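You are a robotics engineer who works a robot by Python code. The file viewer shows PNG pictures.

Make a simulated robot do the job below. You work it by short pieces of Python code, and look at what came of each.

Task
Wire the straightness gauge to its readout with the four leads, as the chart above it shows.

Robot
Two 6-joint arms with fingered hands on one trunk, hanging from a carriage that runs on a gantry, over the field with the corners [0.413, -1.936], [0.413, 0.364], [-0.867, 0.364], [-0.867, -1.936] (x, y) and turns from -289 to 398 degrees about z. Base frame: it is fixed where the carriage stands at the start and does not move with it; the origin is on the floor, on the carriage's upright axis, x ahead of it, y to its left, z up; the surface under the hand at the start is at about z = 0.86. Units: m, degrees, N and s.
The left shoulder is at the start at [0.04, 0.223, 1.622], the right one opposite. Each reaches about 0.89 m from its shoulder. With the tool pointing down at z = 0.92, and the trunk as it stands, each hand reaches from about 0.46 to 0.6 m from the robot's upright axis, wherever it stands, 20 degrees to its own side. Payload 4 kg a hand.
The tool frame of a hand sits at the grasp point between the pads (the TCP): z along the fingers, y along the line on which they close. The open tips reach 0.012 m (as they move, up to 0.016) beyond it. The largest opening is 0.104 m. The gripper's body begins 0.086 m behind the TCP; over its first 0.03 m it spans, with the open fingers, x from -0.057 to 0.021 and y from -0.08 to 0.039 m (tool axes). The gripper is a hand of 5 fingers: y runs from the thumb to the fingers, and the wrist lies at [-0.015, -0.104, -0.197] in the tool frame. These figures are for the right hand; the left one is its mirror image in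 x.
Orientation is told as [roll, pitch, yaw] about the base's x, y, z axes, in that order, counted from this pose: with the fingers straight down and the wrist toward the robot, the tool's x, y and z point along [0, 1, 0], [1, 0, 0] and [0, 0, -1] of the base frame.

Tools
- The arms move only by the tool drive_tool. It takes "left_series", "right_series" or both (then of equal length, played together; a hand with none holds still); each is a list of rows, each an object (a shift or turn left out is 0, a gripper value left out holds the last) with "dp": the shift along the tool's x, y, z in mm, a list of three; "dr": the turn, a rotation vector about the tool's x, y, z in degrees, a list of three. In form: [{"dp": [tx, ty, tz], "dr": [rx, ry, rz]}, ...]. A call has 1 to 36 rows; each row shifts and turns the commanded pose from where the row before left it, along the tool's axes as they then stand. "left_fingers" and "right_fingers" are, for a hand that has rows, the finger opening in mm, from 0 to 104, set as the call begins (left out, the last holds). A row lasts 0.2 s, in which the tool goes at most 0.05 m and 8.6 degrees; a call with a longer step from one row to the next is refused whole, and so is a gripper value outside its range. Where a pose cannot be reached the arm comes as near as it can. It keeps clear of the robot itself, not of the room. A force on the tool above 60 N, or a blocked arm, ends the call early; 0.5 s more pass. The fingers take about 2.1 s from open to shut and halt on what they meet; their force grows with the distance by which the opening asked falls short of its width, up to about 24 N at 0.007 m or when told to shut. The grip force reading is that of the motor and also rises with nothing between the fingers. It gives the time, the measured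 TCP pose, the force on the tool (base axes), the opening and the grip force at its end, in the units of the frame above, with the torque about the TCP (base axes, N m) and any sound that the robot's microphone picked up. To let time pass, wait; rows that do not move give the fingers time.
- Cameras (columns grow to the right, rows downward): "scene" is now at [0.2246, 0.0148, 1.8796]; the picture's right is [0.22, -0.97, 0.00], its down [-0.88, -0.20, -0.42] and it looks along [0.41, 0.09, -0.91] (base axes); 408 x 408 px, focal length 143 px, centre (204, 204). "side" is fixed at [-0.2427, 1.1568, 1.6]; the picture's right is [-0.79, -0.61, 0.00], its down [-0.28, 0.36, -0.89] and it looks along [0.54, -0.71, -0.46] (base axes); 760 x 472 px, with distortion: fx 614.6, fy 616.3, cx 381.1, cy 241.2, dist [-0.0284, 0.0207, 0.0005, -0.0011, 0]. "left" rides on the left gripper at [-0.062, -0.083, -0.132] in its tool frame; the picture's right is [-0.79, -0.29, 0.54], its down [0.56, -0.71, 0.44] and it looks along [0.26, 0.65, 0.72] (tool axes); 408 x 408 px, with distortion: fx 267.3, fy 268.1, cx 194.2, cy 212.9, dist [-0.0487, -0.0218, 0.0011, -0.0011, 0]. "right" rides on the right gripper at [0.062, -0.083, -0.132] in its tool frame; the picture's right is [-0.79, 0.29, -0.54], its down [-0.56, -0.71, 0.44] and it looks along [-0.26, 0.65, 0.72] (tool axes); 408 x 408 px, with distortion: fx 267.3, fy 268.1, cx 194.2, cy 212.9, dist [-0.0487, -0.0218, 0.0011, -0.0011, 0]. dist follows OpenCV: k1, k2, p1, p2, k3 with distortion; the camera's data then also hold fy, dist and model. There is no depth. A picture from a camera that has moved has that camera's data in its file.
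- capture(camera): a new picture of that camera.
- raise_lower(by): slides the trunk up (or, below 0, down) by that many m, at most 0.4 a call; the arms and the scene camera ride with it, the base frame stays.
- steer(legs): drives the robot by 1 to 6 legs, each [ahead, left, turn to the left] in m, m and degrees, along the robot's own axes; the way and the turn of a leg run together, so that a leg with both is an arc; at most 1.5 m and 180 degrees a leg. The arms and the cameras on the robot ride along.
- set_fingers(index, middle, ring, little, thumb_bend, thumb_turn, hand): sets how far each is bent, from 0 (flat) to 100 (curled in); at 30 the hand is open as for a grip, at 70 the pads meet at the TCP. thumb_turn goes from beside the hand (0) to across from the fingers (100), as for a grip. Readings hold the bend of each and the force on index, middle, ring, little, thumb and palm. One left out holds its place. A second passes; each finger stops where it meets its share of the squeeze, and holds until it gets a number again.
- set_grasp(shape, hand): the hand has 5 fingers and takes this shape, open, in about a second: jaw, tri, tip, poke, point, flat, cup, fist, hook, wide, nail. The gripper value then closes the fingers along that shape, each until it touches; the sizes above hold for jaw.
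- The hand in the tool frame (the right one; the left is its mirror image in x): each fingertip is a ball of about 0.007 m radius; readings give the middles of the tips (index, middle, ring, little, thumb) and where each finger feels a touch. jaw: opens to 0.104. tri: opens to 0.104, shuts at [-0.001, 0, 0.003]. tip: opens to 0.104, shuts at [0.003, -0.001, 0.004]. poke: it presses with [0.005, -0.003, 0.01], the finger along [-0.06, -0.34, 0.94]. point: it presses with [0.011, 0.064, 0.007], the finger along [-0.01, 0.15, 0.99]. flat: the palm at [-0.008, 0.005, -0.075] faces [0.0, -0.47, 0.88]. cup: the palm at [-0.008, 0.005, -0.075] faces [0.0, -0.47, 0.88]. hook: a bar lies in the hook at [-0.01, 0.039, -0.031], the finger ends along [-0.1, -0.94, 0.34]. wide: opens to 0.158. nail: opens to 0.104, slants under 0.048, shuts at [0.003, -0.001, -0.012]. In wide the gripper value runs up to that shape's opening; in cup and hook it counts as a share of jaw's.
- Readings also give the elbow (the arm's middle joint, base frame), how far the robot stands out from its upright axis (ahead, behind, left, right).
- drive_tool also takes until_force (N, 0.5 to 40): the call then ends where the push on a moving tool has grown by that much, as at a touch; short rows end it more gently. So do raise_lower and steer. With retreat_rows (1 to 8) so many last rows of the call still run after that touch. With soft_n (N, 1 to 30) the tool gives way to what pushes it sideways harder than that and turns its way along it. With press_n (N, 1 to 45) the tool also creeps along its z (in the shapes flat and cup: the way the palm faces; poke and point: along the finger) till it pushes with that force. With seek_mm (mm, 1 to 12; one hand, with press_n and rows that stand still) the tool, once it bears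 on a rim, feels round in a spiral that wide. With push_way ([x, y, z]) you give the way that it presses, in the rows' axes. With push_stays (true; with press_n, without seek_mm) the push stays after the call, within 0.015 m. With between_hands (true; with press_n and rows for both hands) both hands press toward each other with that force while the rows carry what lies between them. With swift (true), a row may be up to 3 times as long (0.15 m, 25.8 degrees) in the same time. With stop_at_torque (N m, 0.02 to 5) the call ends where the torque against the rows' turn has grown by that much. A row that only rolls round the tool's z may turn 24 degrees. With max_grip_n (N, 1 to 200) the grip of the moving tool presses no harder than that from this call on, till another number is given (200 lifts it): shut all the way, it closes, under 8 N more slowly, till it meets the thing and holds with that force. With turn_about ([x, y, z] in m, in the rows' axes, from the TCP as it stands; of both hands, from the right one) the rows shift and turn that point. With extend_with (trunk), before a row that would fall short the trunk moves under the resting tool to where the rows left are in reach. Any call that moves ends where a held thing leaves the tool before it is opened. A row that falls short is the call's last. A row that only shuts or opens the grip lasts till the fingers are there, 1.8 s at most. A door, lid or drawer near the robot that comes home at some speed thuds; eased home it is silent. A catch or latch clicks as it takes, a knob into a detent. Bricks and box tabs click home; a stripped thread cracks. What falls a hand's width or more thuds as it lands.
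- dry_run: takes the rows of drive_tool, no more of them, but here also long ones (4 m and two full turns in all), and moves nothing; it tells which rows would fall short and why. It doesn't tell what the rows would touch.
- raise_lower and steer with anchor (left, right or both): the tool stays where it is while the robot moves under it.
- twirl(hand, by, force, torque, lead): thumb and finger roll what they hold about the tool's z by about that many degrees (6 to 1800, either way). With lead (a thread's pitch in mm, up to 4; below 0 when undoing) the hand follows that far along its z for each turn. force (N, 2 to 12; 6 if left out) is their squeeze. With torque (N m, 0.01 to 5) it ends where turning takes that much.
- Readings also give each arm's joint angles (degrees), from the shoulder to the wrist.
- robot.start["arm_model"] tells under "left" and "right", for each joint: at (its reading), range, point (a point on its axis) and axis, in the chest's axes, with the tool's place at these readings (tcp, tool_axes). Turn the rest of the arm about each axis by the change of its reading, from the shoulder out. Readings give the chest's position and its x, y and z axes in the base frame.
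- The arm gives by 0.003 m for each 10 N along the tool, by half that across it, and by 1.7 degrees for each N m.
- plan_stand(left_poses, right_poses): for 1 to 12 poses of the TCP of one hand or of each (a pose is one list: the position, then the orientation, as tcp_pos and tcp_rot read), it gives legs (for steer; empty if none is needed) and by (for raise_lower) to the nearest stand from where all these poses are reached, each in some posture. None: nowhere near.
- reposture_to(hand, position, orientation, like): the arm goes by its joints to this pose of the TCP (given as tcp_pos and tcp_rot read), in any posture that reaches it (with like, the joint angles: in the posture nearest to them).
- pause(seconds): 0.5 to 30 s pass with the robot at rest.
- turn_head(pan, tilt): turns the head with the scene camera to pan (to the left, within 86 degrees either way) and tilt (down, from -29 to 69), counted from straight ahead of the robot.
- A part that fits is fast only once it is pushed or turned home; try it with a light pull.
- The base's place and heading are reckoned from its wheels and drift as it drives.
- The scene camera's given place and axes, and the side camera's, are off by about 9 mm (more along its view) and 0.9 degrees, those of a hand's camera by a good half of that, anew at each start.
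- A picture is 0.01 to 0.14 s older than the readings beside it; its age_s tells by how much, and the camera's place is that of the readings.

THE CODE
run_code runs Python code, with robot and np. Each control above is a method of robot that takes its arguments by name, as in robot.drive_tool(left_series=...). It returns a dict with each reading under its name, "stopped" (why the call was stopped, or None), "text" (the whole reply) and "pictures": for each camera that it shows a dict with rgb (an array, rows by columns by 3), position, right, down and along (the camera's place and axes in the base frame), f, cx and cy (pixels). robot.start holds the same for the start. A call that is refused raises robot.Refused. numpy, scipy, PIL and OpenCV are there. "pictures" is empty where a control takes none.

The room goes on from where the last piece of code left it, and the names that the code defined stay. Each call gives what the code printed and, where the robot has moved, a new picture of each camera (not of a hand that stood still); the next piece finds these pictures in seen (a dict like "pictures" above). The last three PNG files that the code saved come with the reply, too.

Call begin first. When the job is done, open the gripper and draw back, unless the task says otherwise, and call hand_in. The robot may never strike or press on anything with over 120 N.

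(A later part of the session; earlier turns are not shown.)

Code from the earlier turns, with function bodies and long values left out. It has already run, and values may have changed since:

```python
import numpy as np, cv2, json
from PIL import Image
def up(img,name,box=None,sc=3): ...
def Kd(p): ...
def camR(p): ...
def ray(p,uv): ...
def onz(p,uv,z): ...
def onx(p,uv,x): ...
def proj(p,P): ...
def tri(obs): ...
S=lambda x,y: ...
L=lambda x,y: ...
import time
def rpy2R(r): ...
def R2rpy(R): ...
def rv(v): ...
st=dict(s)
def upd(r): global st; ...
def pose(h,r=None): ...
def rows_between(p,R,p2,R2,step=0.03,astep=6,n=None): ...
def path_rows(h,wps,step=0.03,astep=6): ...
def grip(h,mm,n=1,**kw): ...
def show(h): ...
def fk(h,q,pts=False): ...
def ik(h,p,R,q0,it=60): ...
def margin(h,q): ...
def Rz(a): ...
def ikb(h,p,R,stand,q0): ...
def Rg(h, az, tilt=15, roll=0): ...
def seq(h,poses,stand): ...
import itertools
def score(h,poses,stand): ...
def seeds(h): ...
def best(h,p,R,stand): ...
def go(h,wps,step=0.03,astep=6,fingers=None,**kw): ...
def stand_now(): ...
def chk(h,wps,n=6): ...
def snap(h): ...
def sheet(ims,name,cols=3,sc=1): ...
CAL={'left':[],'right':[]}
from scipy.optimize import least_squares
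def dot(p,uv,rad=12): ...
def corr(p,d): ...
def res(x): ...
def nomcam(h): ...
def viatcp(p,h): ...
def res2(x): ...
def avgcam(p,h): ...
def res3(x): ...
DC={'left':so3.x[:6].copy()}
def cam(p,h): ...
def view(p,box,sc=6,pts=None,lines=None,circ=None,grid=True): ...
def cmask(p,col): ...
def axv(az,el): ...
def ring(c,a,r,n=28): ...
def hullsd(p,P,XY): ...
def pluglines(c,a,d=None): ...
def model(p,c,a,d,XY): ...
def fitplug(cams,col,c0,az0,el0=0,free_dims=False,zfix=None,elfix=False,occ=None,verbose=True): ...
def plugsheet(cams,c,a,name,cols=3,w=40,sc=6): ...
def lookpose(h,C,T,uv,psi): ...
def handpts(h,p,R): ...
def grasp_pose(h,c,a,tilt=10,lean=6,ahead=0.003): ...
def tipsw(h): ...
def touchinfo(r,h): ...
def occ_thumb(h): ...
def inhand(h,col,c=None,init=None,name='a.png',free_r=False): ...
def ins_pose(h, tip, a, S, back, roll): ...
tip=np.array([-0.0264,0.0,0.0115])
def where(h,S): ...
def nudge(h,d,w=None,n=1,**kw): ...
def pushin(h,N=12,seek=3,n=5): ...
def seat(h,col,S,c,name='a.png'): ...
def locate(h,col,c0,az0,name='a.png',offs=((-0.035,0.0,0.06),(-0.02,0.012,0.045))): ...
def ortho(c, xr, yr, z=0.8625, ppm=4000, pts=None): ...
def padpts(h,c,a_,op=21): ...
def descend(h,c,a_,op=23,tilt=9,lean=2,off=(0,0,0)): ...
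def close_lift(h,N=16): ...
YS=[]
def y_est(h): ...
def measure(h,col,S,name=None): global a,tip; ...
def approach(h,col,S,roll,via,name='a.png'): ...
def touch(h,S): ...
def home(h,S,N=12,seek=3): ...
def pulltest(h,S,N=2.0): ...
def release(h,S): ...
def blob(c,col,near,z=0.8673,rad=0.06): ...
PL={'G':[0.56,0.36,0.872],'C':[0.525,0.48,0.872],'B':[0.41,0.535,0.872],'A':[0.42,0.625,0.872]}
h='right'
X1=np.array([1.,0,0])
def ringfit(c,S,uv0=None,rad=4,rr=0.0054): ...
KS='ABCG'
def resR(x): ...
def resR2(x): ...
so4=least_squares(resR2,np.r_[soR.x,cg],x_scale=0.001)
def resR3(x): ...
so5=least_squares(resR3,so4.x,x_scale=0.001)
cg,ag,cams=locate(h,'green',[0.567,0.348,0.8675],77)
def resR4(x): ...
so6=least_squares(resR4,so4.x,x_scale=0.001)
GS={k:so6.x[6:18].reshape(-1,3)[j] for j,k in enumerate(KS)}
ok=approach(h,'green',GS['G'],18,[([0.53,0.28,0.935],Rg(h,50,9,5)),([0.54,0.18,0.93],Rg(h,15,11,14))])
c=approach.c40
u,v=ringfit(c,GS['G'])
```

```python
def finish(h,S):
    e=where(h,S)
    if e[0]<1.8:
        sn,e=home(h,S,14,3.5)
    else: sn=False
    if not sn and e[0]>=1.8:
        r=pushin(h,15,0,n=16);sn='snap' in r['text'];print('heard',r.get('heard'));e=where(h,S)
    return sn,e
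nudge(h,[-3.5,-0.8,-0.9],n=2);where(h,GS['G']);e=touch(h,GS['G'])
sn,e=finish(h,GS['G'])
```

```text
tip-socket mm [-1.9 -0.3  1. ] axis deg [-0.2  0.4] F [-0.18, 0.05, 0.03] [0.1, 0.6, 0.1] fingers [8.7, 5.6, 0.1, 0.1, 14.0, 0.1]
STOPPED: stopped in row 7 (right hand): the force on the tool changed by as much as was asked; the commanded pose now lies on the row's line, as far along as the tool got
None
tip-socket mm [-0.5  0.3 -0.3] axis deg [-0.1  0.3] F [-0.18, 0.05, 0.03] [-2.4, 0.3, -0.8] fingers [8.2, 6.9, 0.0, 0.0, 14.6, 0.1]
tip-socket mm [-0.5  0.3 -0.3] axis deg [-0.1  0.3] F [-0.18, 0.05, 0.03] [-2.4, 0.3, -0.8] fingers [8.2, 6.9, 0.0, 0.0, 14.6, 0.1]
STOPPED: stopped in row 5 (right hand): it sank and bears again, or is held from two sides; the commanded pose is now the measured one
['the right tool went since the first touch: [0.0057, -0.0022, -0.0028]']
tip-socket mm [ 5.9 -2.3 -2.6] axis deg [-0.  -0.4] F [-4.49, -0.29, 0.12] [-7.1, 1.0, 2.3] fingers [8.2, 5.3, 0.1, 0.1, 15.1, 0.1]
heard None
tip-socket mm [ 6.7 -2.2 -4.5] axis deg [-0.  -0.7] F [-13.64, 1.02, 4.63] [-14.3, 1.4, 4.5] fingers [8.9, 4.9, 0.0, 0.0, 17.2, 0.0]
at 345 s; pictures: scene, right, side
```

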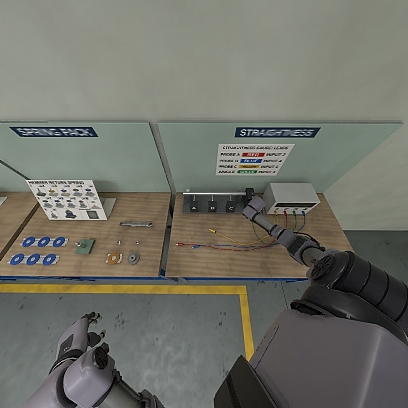

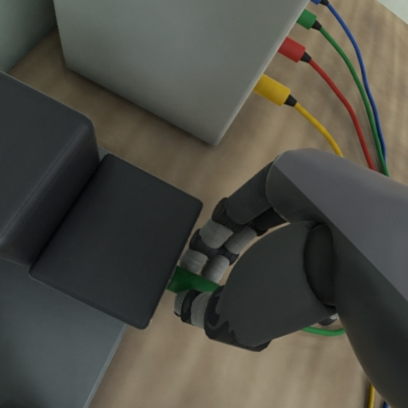

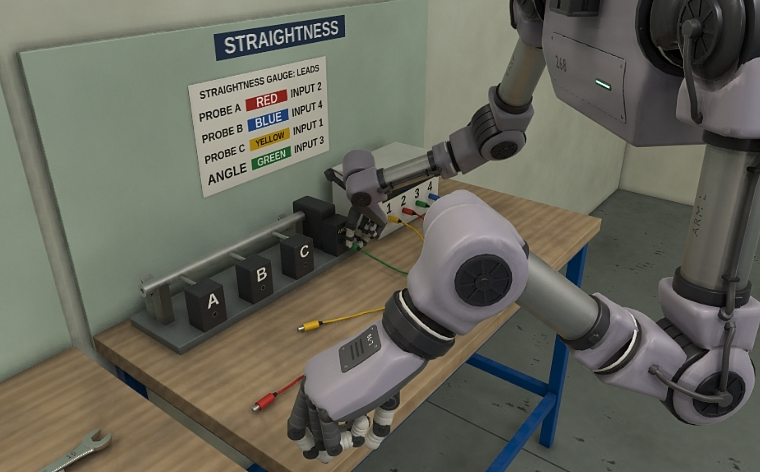

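```python
def drive_home(h,S,Fmax=19,n=14):
    sn=False
    for i in range(n):
        r=upd(robot.pause(seconds=0.5));F=np.array(r[h+'_mean force']);sn|='snap' in r['text'];e=where(h,S)
        if sn and F[0]<-5: break
        lat=np.clip(0.55*F[1:],-2,2);dx=0 if np.abs(F[1:]).max()>3 else float(np.clip((Fmax+F[0])*0.45,0,2.5))
        if F[0]<-Fmax+0.7 and np.abs(F[1:]).max()<1: break
        r=nudge(h,[dx,lat[0],lat[1]],n=2);sn|='snap' in r['text']
        if 'heard' in r['text']: print('heard',r.get('heard'))
    return sn,e
sn,e=drive_home(h,GS['G']);print(sn)
```

```text
tip-socket mm [ 6.7 -2.2 -4.6] axis deg [ 0.  -0.6] F [-14.85, 1.46, 4.98] [-14.9, 1.4, 4.4] fingers [8.8, 5.0, 0.0, 0.0, 17.3, 0.1]
tip-socket mm [ 8.4 -0.5 -1.8] axis deg [-0.1 -0.6] F [-12.33, 0.82, 2.42] [-12.4, 0.9, 2.5] fingers [9.8, 4.3, 0.0, 0.0, 15.2, 0.0]
heard snap
tip-socket mm [12.4 -0.8 -0.1] axis deg [-0.1 -0.6] F [-8.14, 0.62, 0.51] [-5.9, 0.3, -0.4] fingers [8.6, 5.7, 0.0, 0.0, 14.4, 0.0]
True
at 348 s; pictures: scene, right, side
```

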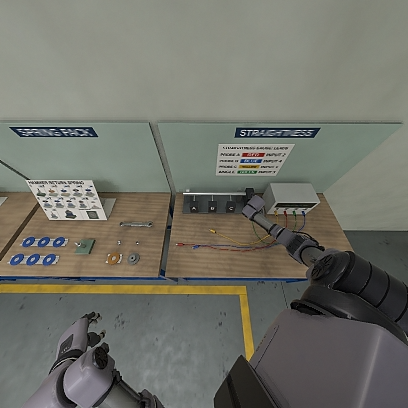

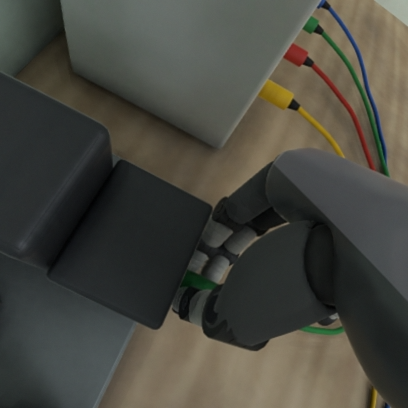

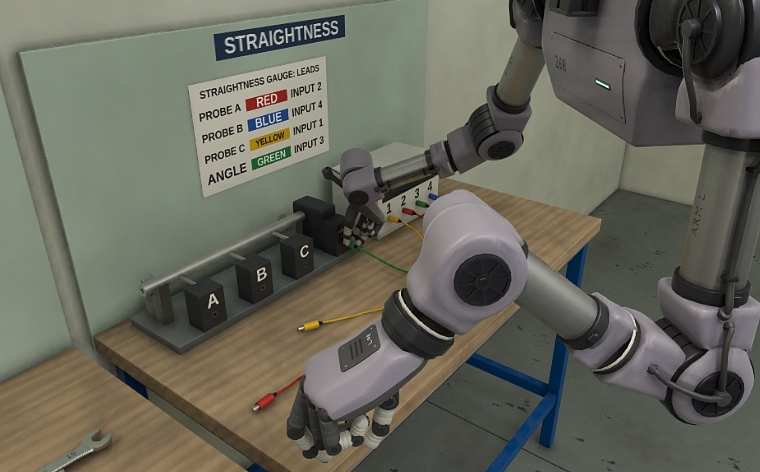

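```python
if release(h,GS['G']):
    wps=[([0.56,0.15,0.975],Rg(h,25,28,10))];print(chk(h,wps))
    r=go(h,wps);upd(robot.pause(seconds=0.5))
    c5=cam(snap(h),h);seat(h,'green',GS['G'],c5)
    wps=[([0.50,0.30,0.99],Rg(h,60,15,0)),([0.46,0.38,0.98],Rg(h,80,9,0))];print(chk(h,wps))
    r=go(h,wps);upd(robot.pause(seconds=0.5));c6=cam(snap(h),h)
    Image.fromarray(ortho(c6,(0.33,0.67),(0.25,0.70),ppm=2500)).save('b.png')
```

```text
0.0 [-7.59, 0.15, 0.3] | -0.5 [-3.96, 0.31, -2.54] | 0.0 [0.05, -0.37, -4.81] | -0.2 [2.57, -0.29, -4.35] | 
tip-socket mm [12.3  0.2  0.6] axis deg [-0.1 -0.4] F [-3.21, 0.17, -1.05] [-3.4, -0.1, -0.5] fingers [7.6, 6.2, 0.0, 0.0, 13.8, 0.1]
[0.0, 0.0, 0.0, 0.0, 0.0, 0.0] 0.0292
[(True, 25, [-33.0, 34.0, 0.0, 99.0, -10.0, -62.0, 147.0])]
green [639.73 143.96 910.26   0.44   0.     7.52  32.  ] rms 0.206
front of body - face, mm: [ 3.6 -0.6  0. ]
[(True, 33, [-22.0, 11.0, 0.0, 106.0, -27.0, -65.0, 94.0]), (True, 21, [-18.0, -2.0, 0.0, 104.0, -31.0, -60.0, 67.0])]
at 363 s; pictures: scene, right, side, a.png, b.png
```

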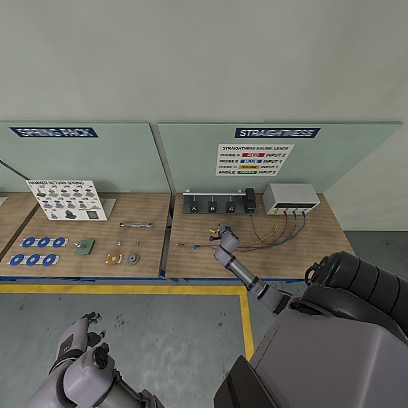

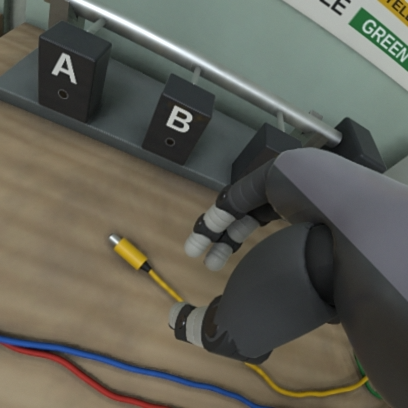

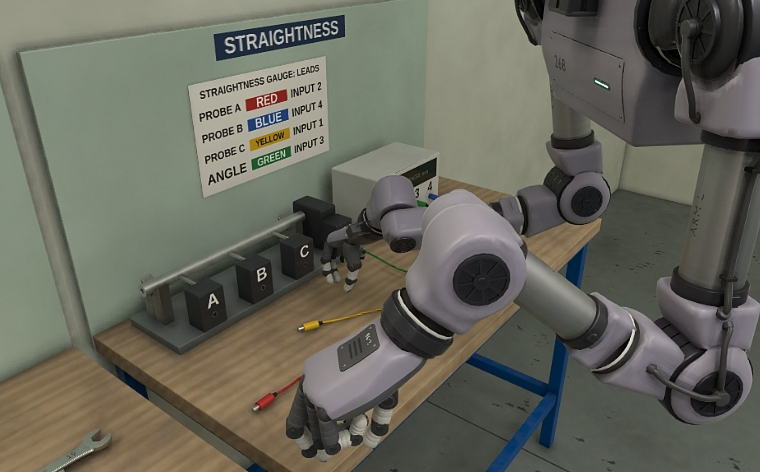

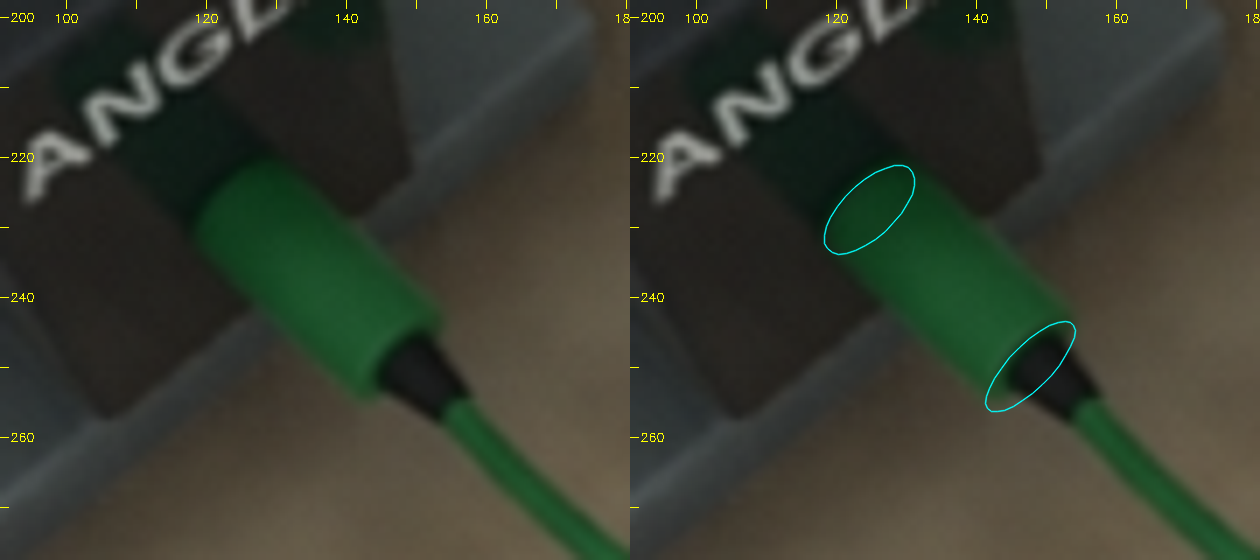

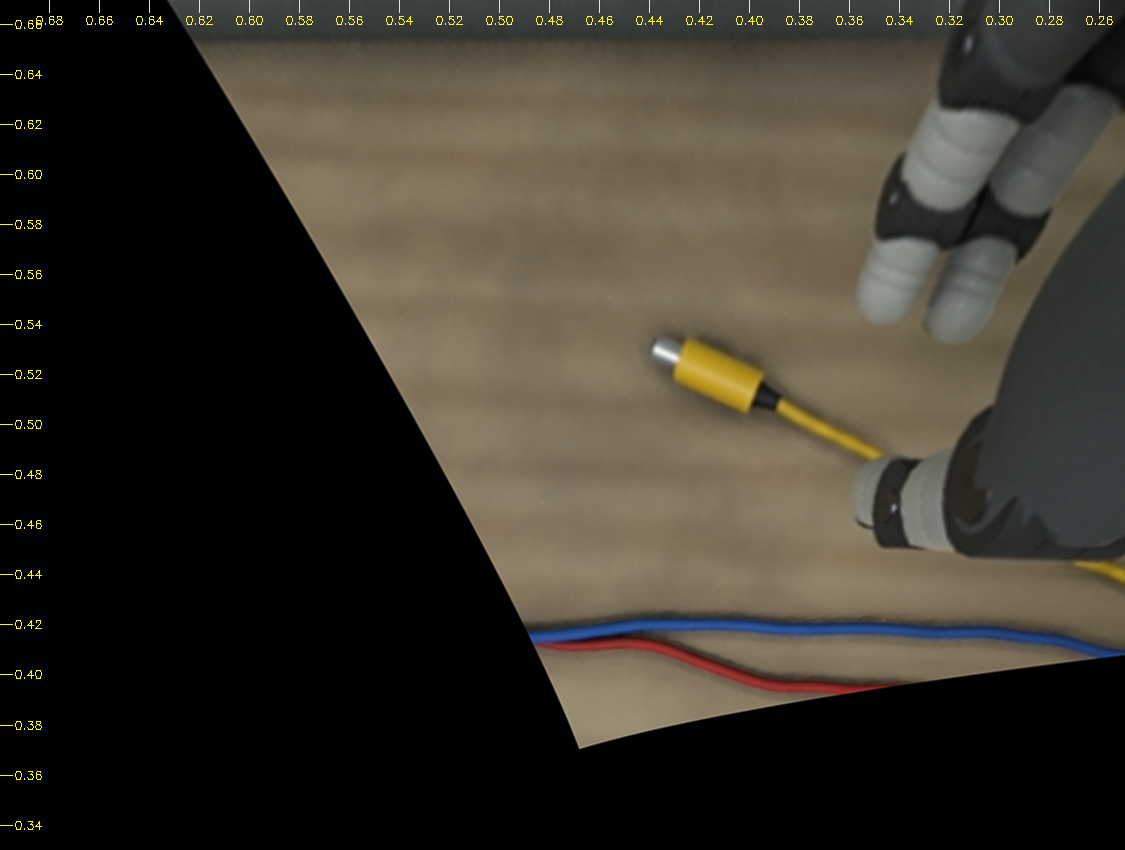

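```python
c0,az=blob(c6,'yellow',[0.517,0.412,0.867],rad=0.04);az=az if az>0 else az+180;print(c0,az)
cy,ay,cams=locate(h,'yellow',c0,az,name='c.png')
ok=descend(h,cy,ay,24)
if ok:
    close_lift(h);YS.clear();e,c=measure(h,'yellow',GS['C'],None)
    ok=min(st[h+'_finger forces'][:2])>3 and abs(tip[0]-0.026)<0.004
if ok: ok=approach(h,'yellow',GS['C'],18,[([0.53,0.34,0.935],Rg(h,35,10,8))])
if ok:
    c=approach.c40;u,v=ringfit(c,GS['C']);print(proj(c,GS['C'])[0],u,v)
    e=touch(h,GS['C'])
```

```text
[0.5173 0.4135 0.8673] 63.80316477989252
yellow [516.68 412.42 867.3   65.8    0.     7.55  32.  ] rms 0.203
[(True, 21, [-2.0, -2.0, 0.0, 71.0, -45.0, -54.0, 94.0]), (True, 21, [-1.0, -1.0, 0.0, 64.0, -47.0, -50.0, 99.0])]
STOPPED: stopped in row 8 (right hand): the force on the tool changed by as much as was asked; the commanded pose now lies on the row's line, as far along as the tool got
at [0.5178 0.4121 0.8728] aim [0.5161 0.4114 0.8705] [0.1, 0.3, 0.0, 0.0, 0.1, 0.0] []
right_tcp_pos: [0.5178, 0.4122, 0.8729]
right_tcp_rot: [9.3, -2.2, -24.6]
right_mean force: [0.1, -0.16, 0.92]
right_wrist_torque: [0.0, 0.0, -0.02]
right_opening: 0.0116
right_grasp_force: 16.1
right_finger forces: [8.5, 6.8, 0.0, 0.1, 15.3, 0.0]
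right_fingertips: [[0.0056, 0.0117, 0.0035], [-0.0104, 0.0121, 0.0029], [-0.0255, -0.0073, -0.0588], [-0.0418, -0.0089, -0.0649], [-0.0007, -0.0126, 0.0032]]
right_touch: [[0.0052, 0.007, 0.004], [-0.0097, 0.0083, 0.0036], -, -, [-0.0004, -0.008, 0.0028]]
[8.6, 6.7, 0.1, 0.1, 15.8, 0.0] 0.0107
in hand [-1.63 -0.56  7.43 10.06 -0.09  7.52] tip [25.9 -0.6 12.3] rms 0.159
 cam-avg tip-socket [-125.1  153.3    4.4] axis [52.1 -0.7]
[(True, 22, [-3.0, 6.0, 0.0, 84.0, -25.0, -79.0, 109.0]), (True, 30, [3.0, 18.0, 0.0, 74.0, -2.0, -85.0, 138.0]), (True, 31, [12.0, 20.0, 0.0, 61.0, -1.0, -80.0, 135.0])]
[0.12, -0.1, -0.93]
in hand [-1.77 -0.55  7.28 10.94  0.21  7.5 ] tip [25.7 -0.4 12.6] rms 0.056
 cam-avg tip-socket [-39.7  -0.2  -0.5] axis [ 0.  -1.3]
in hand [-1.4  -0.55  7.39  9.65  0.34  7.49] tip [26.2 -0.4 12.1] rms 0.061
 cam-avg tip-socket [-6.6  1.1  0.8] axis [-0.6  1.4]
tip-socket mm [-4.5 -1.1 -0.9] axis deg [-0.5  1.4] F [0.12, -0.1, -0.93] [-0.4, -0.4, 0.4] fingers [8.7, 6.2, 0.1, 0.1, 15.0, 0.0]
[ 93.179  231.6261] [ 92.579  232.9261] 4.186837780337974
STOPPED: stopped in row 11 (right hand): the force on the tool changed by as much as was asked; the commanded pose now lies on the row's line, as far along as the tool got
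None
tip-socket mm [ 3.3 -1.1 -1.1] axis deg [-0.5  1.3] F [0.12, -0.1, -0.93] [-2.5, 0.5, -0.2] fingers [8.0, 6.1, 0.0, 0.0, 14.9, 0.0]
at 382 s; pictures: scene, right, side, c.png, a.png
```

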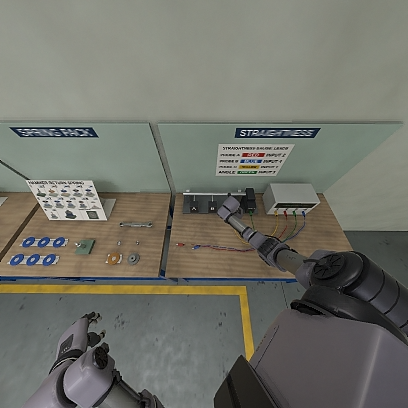

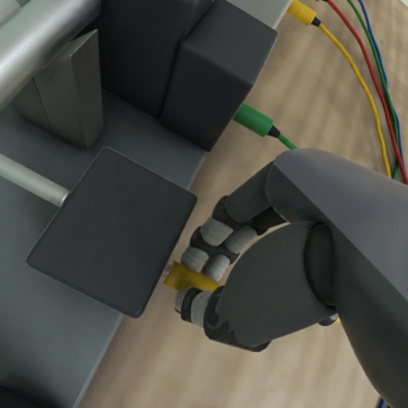

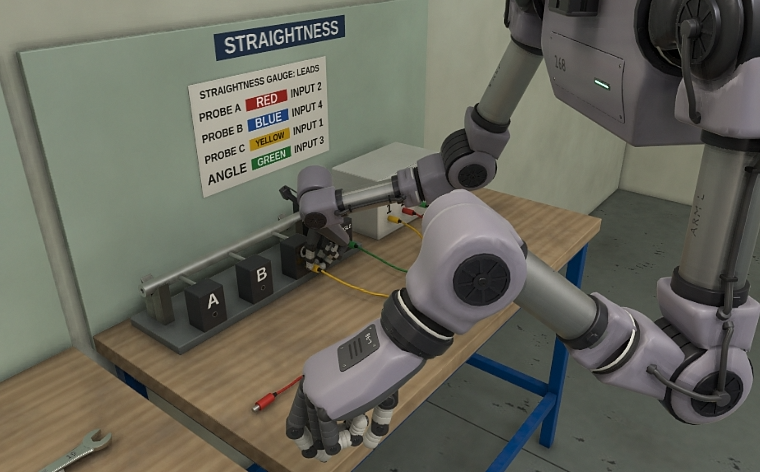

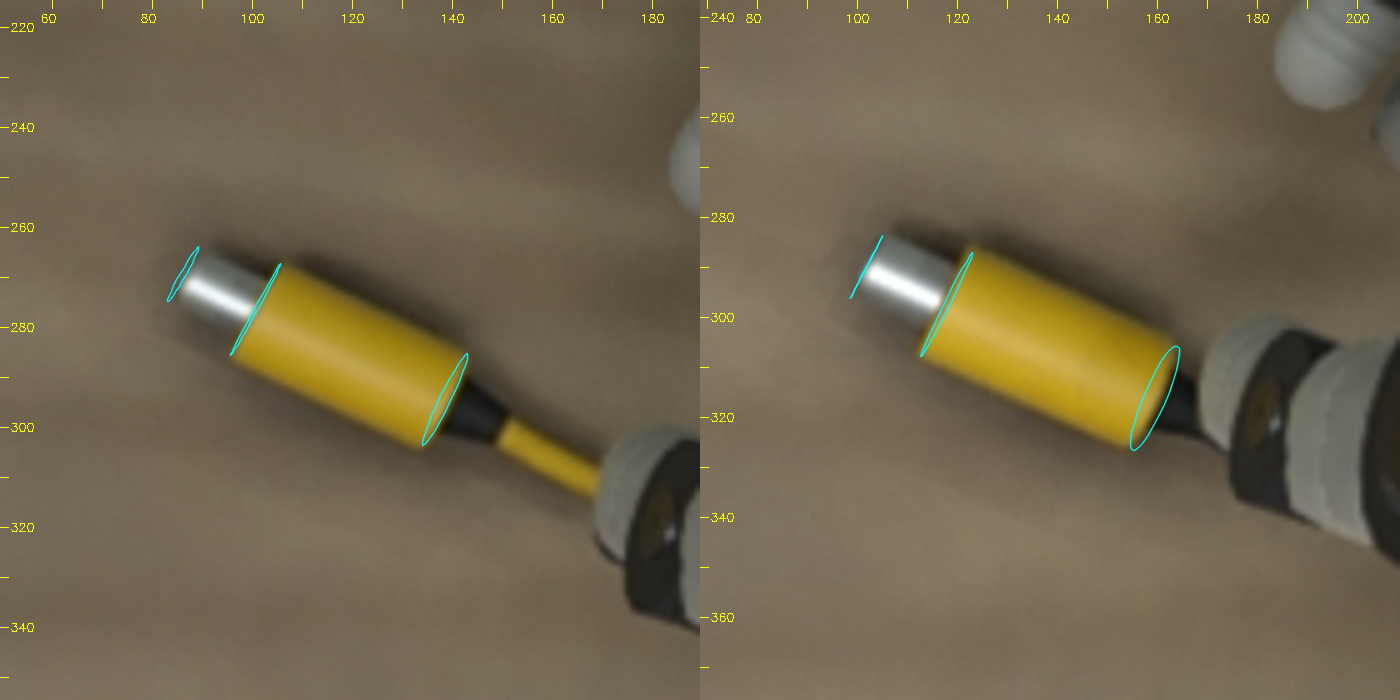

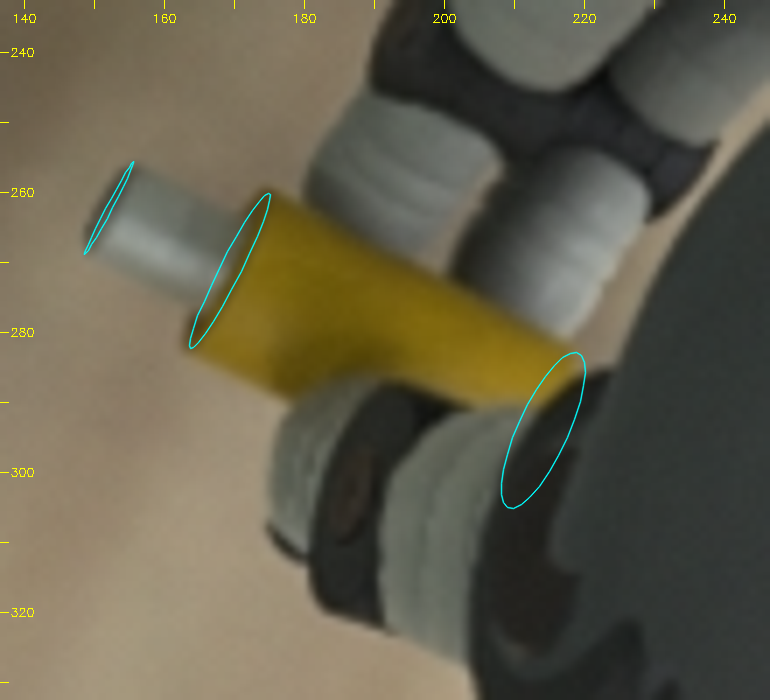

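```python
sn,e=drive_home(h,GS['C']);print(sn)
if sn and e[0]>9 and release(h,GS['C']):
    wps=[([0.56,0.29,0.975],Rg(h,25,28,10))];print(chk(h,wps))
    r=go(h,wps);upd(robot.pause(seconds=0.5))
    c5=cam(snap(h),h);seat(h,'yellow',GS['C'],c5)
```

```text
tip-socket mm [ 3.3 -1.1 -1. ] axis deg [-0.5  1.4] F [-1.12, 0.55, 0.03] [-1.1, 0.2, -0.4] fingers [7.9, 6.1, 0.1, 0.0, 14.8, 0.0]
tip-socket mm [ 4.4 -2.  -3. ] axis deg [-0.5  1.2] F [-4.72, 0.5, 0.41] [-4.9, 0.1, 1.2] fingers [8.3, 6.5, 0.0, 0.0, 15.4, 0.0]
tip-socket mm [ 6.9 -1.5 -2.2] axis deg [-0.5  1.1] F [-5.67, 0.04, -0.15] [-4.6, 0.1, 0.6] fingers [8.0, 6.6, 0.0, 0.1, 15.7, 0.1]
tip-socket mm [ 7.1 -0.6 -2.8] axis deg [-0.5  1. ] F [-7.11, -0.56, 1.13] [-7.9, -1.1, -0.2] fingers [8.5, 6.5, 0.0, 0.0, 15.4, 0.0]
tip-socket mm [ 9.  -1.5 -3.2] axis deg [-0.6  0.9] F [-9.85, -0.47, 0.65] [-10.6, 0.1, 0.2] fingers [8.0, 6.4, 0.0, 0.0, 15.8, 0.0]
tip-socket mm [12.3 -1.2 -1.3] axis deg [-0.6  1. ] F [-9.98, 1.13, 1.48] [-8.1, 1.2, 0.5] fingers [7.5, 5.3, 0.1, 0.0, 14.9, 0.0]
True
0.1 [-8.73, 1.1, 1.07] | 0.2 [-3.82, 1.02, -0.6] | -0.2 [-0.36, 0.58, -1.03] | -0.3 [1.75, 0.85, -2.4] | -0.2 [2.68, 0.88, -1.83] | 
tip-socket mm [11.5  0.   0.1] axis deg [-0.4  1.3] F [-1.0, 1.38, -0.01] [-1.3, 1.0, -0.3] fingers [6.5, 5.7, 0.0, 0.1, 14.3, 0.0]
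[0.0, 0.0, 0.0, 0.0, 0.0, 0.1] 0.0305
[(True, 25, [-13.0, 13.0, 0.0, 94.0, -24.0, -72.0, 132.0])]
yellow [637.7  284.11 910.23   1.44   0.     7.52  32.  ] rms 0.172
front of body - face, mm: [1.9 0.2 0. ]
at 402 s; pictures: scene, right, side, a.png
```

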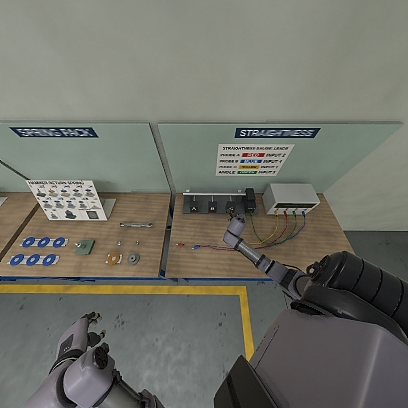

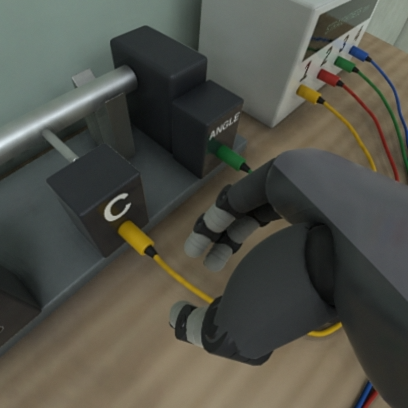

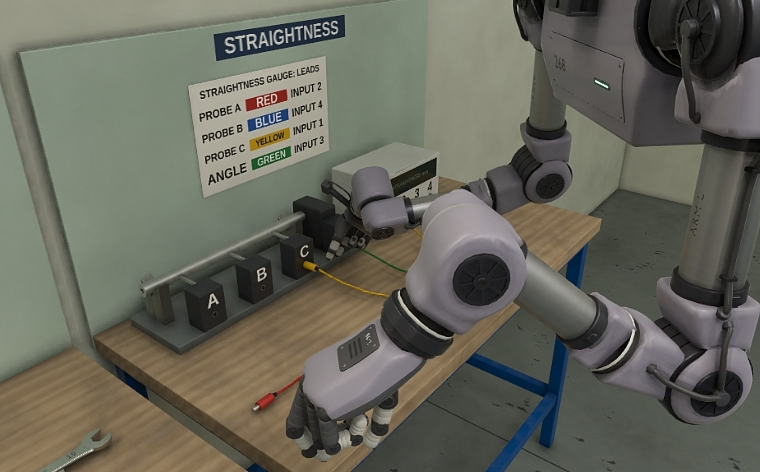

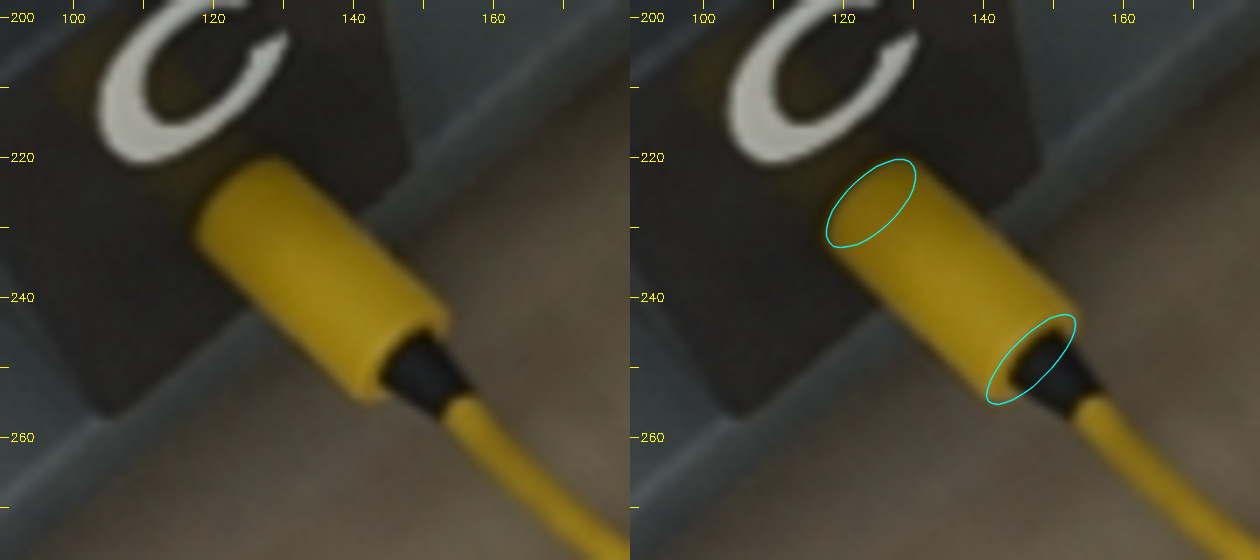

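```python
t=time.time();tab={}
stands=list(itertools.product([-0.12,-0.08,-0.04,0.0,0.04],[0.355],[54,59,64,69,74],[1.45,1.50,1.55,1.60]))
for k in 'BA':
    for roll in (18,30):
        S_=np.array(GS[k]);P_=np.array(PL[k])
        poses=[(P_+[0,-0.035,0.06],Rg(h,95,9,-2)),(P_,Rg(h,95,9,-2)),((P_+S_-[0.07,0,0])/2+[0,0,0.04],Rg(h,45,9,roll/2)),(S_-[0.07,0,0],Rg(h,0,11,roll)),(S_-[0.015,0,0],Rg(h,0,11,roll)),(S_+[-0.055,0,0.05],Rg(h,0,11,roll))]
        tab[k,roll]=[score(h,poses,s_)[0] for s_ in stands]
        o=np.argsort(tab[k,roll])[::-1][:4];print(k,roll,[(round(tab[k,roll][i]),stands[i]) for i in o]);print(np.array(score(h,poses,stands[o[0]])[1]))
m=np.min([np.maximum(tab[k,18],tab[k,30]) for k in 'BA'],0);o=np.argsort(m)[::-1][:6];print([(round(m[i]),stands[i]) for i in o],time.time()-t)
```

```text
B 18 [(23, (-0.12, 0.355, 59, 1.5)), (23, (-0.08, 0.355, 59, 1.55)), (22, (-0.12, 0.355, 64, 1.5)), (20, (-0.08, 0.355, 64, 1.55))]
[[-14.   7.   0.  96. -26. -55.  70.]
 [ -6.   3.   0.  77. -34. -45.  77.]
 [  3.  15.   0.  80. -15. -83. 109.]
 [ 14.  25.   0.  59.   5. -84. 145.]
 [ 29.  26.   0.  35.   3. -73. 138.]
 [ 14.  29.   0.  67.   9. -92. 144.]]
B 30 [(24, (-0.12, 0.355, 59, 1.5)), (22, (-0.12, 0.355, 54, 1.5)), (22, (-0.08, 0.355, 59, 1.55)), (22, (-0.12, 0.355, 64, 1.55))]
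[[-14.   7.   0.  96. -26. -55.  70.]
 [ -6.   3.   0.  77. -34. -45.  77.]
 [  2.  18.   0.  83.  -6. -83. 108.]
 [  6.  30.   0.  68.  19. -77. 147.]
 [ 19.  31.   0.  48.  19. -71. 138.]
 [  5.  35.   0.  76.  24. -84. 148.]]
A 18 [(20, (-0.08, 0.355, 64, 1.5)), (17, (-0.08, 0.355, 69, 1.5)), (16, (-0.12, 0.355, 64, 1.45)), (15, (-0.04, 0.355, 64, 1.5))]
[[ -7.  -0.   0.  90. -34. -58.  74.]
 [  0.  -1.   0.  70. -41. -49.  84.]
 [ 11.   7.   0.  72. -22. -85. 113.]
 [ 23.  17.   0.  52.  -2. -86. 151.]
 [ 37.  20.   0.  25.  -4. -74. 147.]
 [ 22.  20.   0.  61.   0. -95. 150.]]
A 30 [(21, (-0.12, 0.355, 64, 1.45)), (21, (-0.12, 0.355, 59, 1.45)), (19, (-0.08, 0.355, 64, 1.5)), (18, (-0.08, 0.355, 59, 1.5))]
[[ -5.   6.   0.  97. -26. -67.  69.]
 [  1.   3.   0.  79. -32. -56.  75.]
 [ 14.  15.   0.  79.  -9. -92. 109.]
 [ 17.  26.   0.  66.  13. -87. 150.]
 [ 29.  28.   0.  46.  13. -79. 143.]
 [ 18.  30.   0.  72.  17. -94. 151.]]
[(20, (-0.12, 0.355, 59, 1.45)), (18, (-0.08, 0.355, 59, 1.5)), (17, (-0.08, 0.355, 64, 1.5)), (16, (-0.12, 0.355, 64, 1.45)), (16, (-0.04, 0.355, 64, 1.55)), (15, (-0.04, 0.355, 59, 1.55))] 9.426428318023682
at 402 s; pictures: none, as the robot has not moved
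```

```python
r=go(h,[([0.50,0.30,1.06],Rg(h,50,15,0))])
x,y,hd=st['robot x, y, heading'];d=Rz(-hd)@[-0.08-x,0.353-y,0]
r=upd(robot.steer(legs=[[d[0],d[1],0],[0,0,62-hd]]))
r=upd(robot.raise_lower(by=-0.04));print(stand_now());show(h)
views=[([0.42,0.50,0.96],Rg(h,90,9,-2)),([0.38,0.52,0.94],Rg(h,85,9,-2)),([0.52,0.50,0.96],Rg(h,60,25,0)),([0.54,0.54,0.95],Rg(h,45,30,5)),([0.55,0.53,0.94],Rg(h,22,25,18)),([0.55,0.43,0.95],Rg(h,35,32,10)),([0.55,0.40,0.94],Rg(h,22,25,22))]
k=chk(h,views)
for o in k: print(o)
V2=[]
if all(o[0] and o[1]>3 for o in k):
    for p,R in views:
        r=go(h,[(p,R)])
        if r['stopped']: break
        upd(robot.pause(seconds=0.5));V2.append(cam(snap(h),h))
    sheet(V2,'a.png',4,1.0)
    Image.fromarray(ortho(V2[1],(0.34,0.50),(0.42,0.68),ppm=4000)).save('b.png')
```

```text
(-0.0804, 0.3569, np.float64(62.10243110737064), 1.491)
right tcp_pos=[0.4424, 0.4642, 1.0199] tcp_rot=[15.2, 0.0, -22.9] ft_force=[-0.1, -0.3, -0.6] wrist_torque=[-0.04, 0.0, -0.03] opening=0.0306 grasp_force=0.2 finger forces=[0.1, 0.1, 0.0, 0.0, 0.0, 0.1] joint angles=[-19.5, 10.0, 0.0, 116.8, -27.9, -83.1, 94.6]
(True, 28, [-19.0, 5.0, 0.0, 106.0, -30.0, -65.0, 75.0])
(True, 18, [-17.0, -5.0, 0.0, 101.0, -41.0, -63.0, 80.0])
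(True, 21, [-11.0, 14.0, 0.0, 94.0, -28.0, -67.0, 113.0])
(True, 33, [-1.0, 10.0, 0.0, 83.0, -31.0, -70.0, 128.0])
(True, 29, [5.0, 14.0, 0.0, 80.0, -15.0, -83.0, 143.0])
(True, 29, [-16.0, 22.0, 0.0, 94.0, -19.0, -73.0, 143.0])
(True, 19, [-19.0, 31.0, 0.0, 98.0, 3.0, -77.0, 153.0])
at 419 s; pictures: scene, right, left, side, a.png, b.png
```

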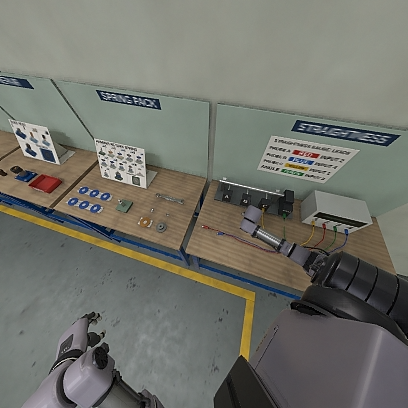

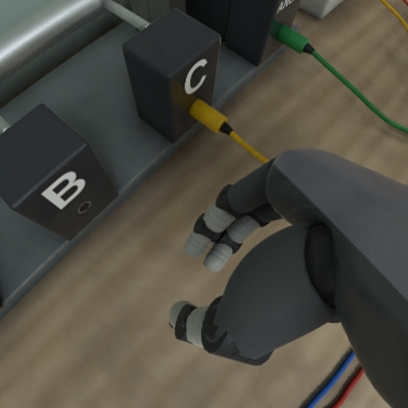

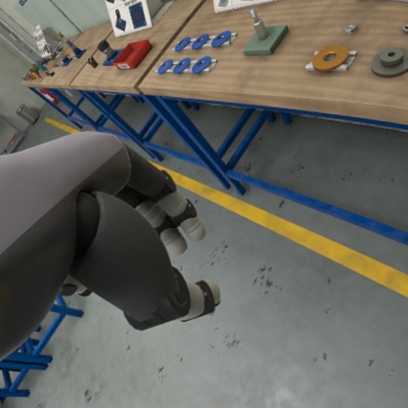

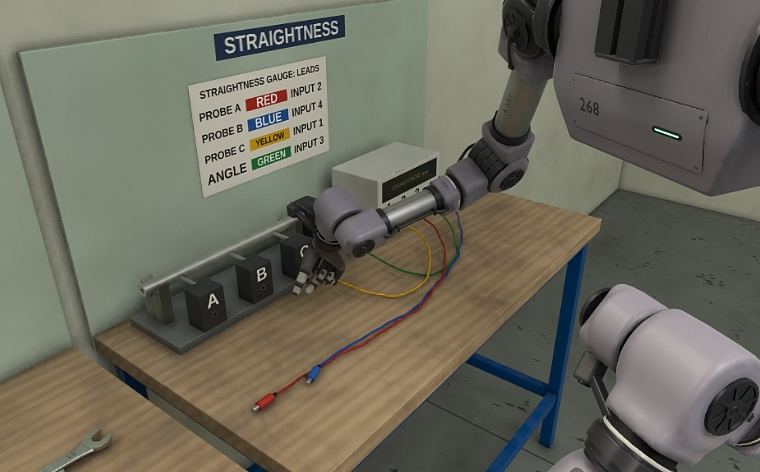

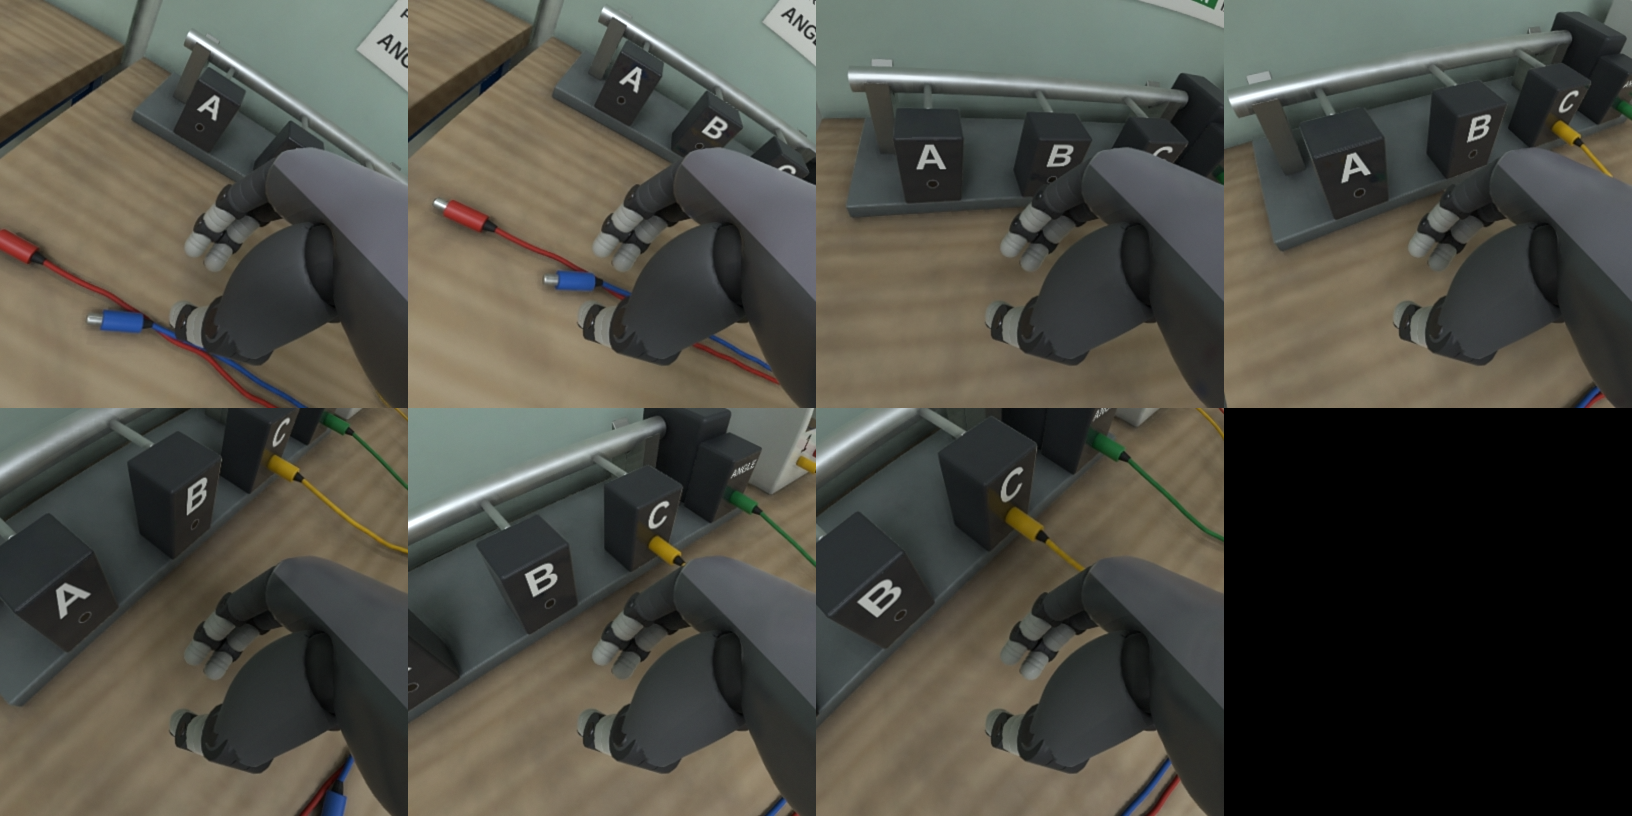

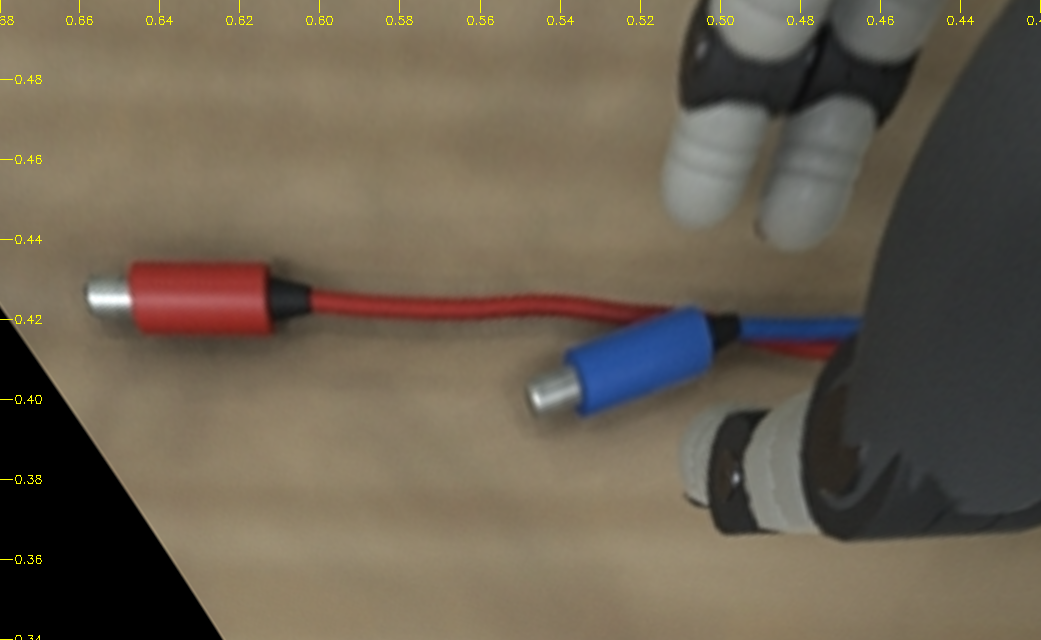

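```python
obs={'A':{0:(200,127),1:(213,100),2:(116,184),3:(135,192),4:(84,209)},'B':{3:(248,154),4:(195,117),5:(142,196),6:(84,207)}}
for k,d in obs.items():
    o=[(V2[i],ringfit(V2[i],GS[k],u,2.5)[0]) for i,u in d.items()]
    P,res_=tri(o);print(k,P,np.array(res_)*1000,(P-GS[k])*1000)
    Pz=np.mean([onz(c,u,0.910) for c,u in o],0);print('  on z',Pz)
    GS[k]=(P+Pz)/2
r=go(h,[([0.47,0.52,0.96],Rg(h,60,12,0))])
cr,ar,cams=locate(h,'red',[0.422,0.63,0.8675],90,name='c.png')
ok=descend(h,cr,ar,24)
if ok:
    close_lift(h);YS.clear();e,c=measure(h,'red',GS['A'],'a.png')
```

```text
A [0.6516 0.5447 0.9111] [0.2267 0.3179 0.5578 0.1753 0.5845] [-0.2759  0.5154  1.1258]
  on z [0.653  0.5446 0.91  ]
B [0.6522 0.4148 0.9102] [0.5489 0.4988 0.433  0.6561] [0.2289 0.8579 0.2859]
  on z [0.6524 0.4146 0.91  ]
red [422.06 627.09 867.3   89.82   0.     7.51  32.  ] rms 0.132
[(True, 19, [1.0, -4.0, 0.0, 75.0, -42.0, -56.0, 82.0]), (True, 19, [2.0, -4.0, 0.0, 69.0, -44.0, -52.0, 87.0])]
STOPPED: stopped in row 9 (right hand): the force on the tool changed by as much as was asked; the commanded pose now lies on the row's line, as far along as the tool got
at [0.4203 0.6272 0.8729] aim [0.4219 0.6259 0.8705] [0.0, 0.7, 0.0, 0.0, 0.0, 0.0] ['right_touch: [-, [-0.0137, 0.017, 0.0119], -, -, -]']
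right_tcp_pos: [0.4219, 0.6263, 0.8741]
right_tcp_rot: [8.9, -2.0, -0.1]
right_mean force: [-0.02, 0.15, 2.27]
right_wrist_torque: [-0.02, -0.01, 0.0]
right_opening: 0.0078
right_grasp_force: 16.4
right_finger forces: [8.0, 8.8, 0.1, 0.0, 16.9, 0.0]
right_fingertips: [[0.0075, 0.013, 0.004], [-0.0107, 0.0129, 0.0036], [-0.0266, -0.005, -0.0652], [-0.0423, -0.0079, -0.0702], [0.0002, -0.0121, 0.0025]]
right_touch: [[0.0065, 0.0081, 0.0059], [-0.0103, 0.0082, 0.0055], -, -, [-0.0009, -0.0077, 0.0046]]
[8.2, 8.3, 0.0, 0.0, 16.6, 0.0] 0.0084
in hand [0.38 0.43 7.43 4.04 0.57 7.48] tip [28.3  0.7  9.4] rms 0.136
 cam-avg tip-socket [-230.1  109.1    6.8] axis [57.1  4.9]
at 433 s; pictures: scene, right, side, c.png, a.png
```

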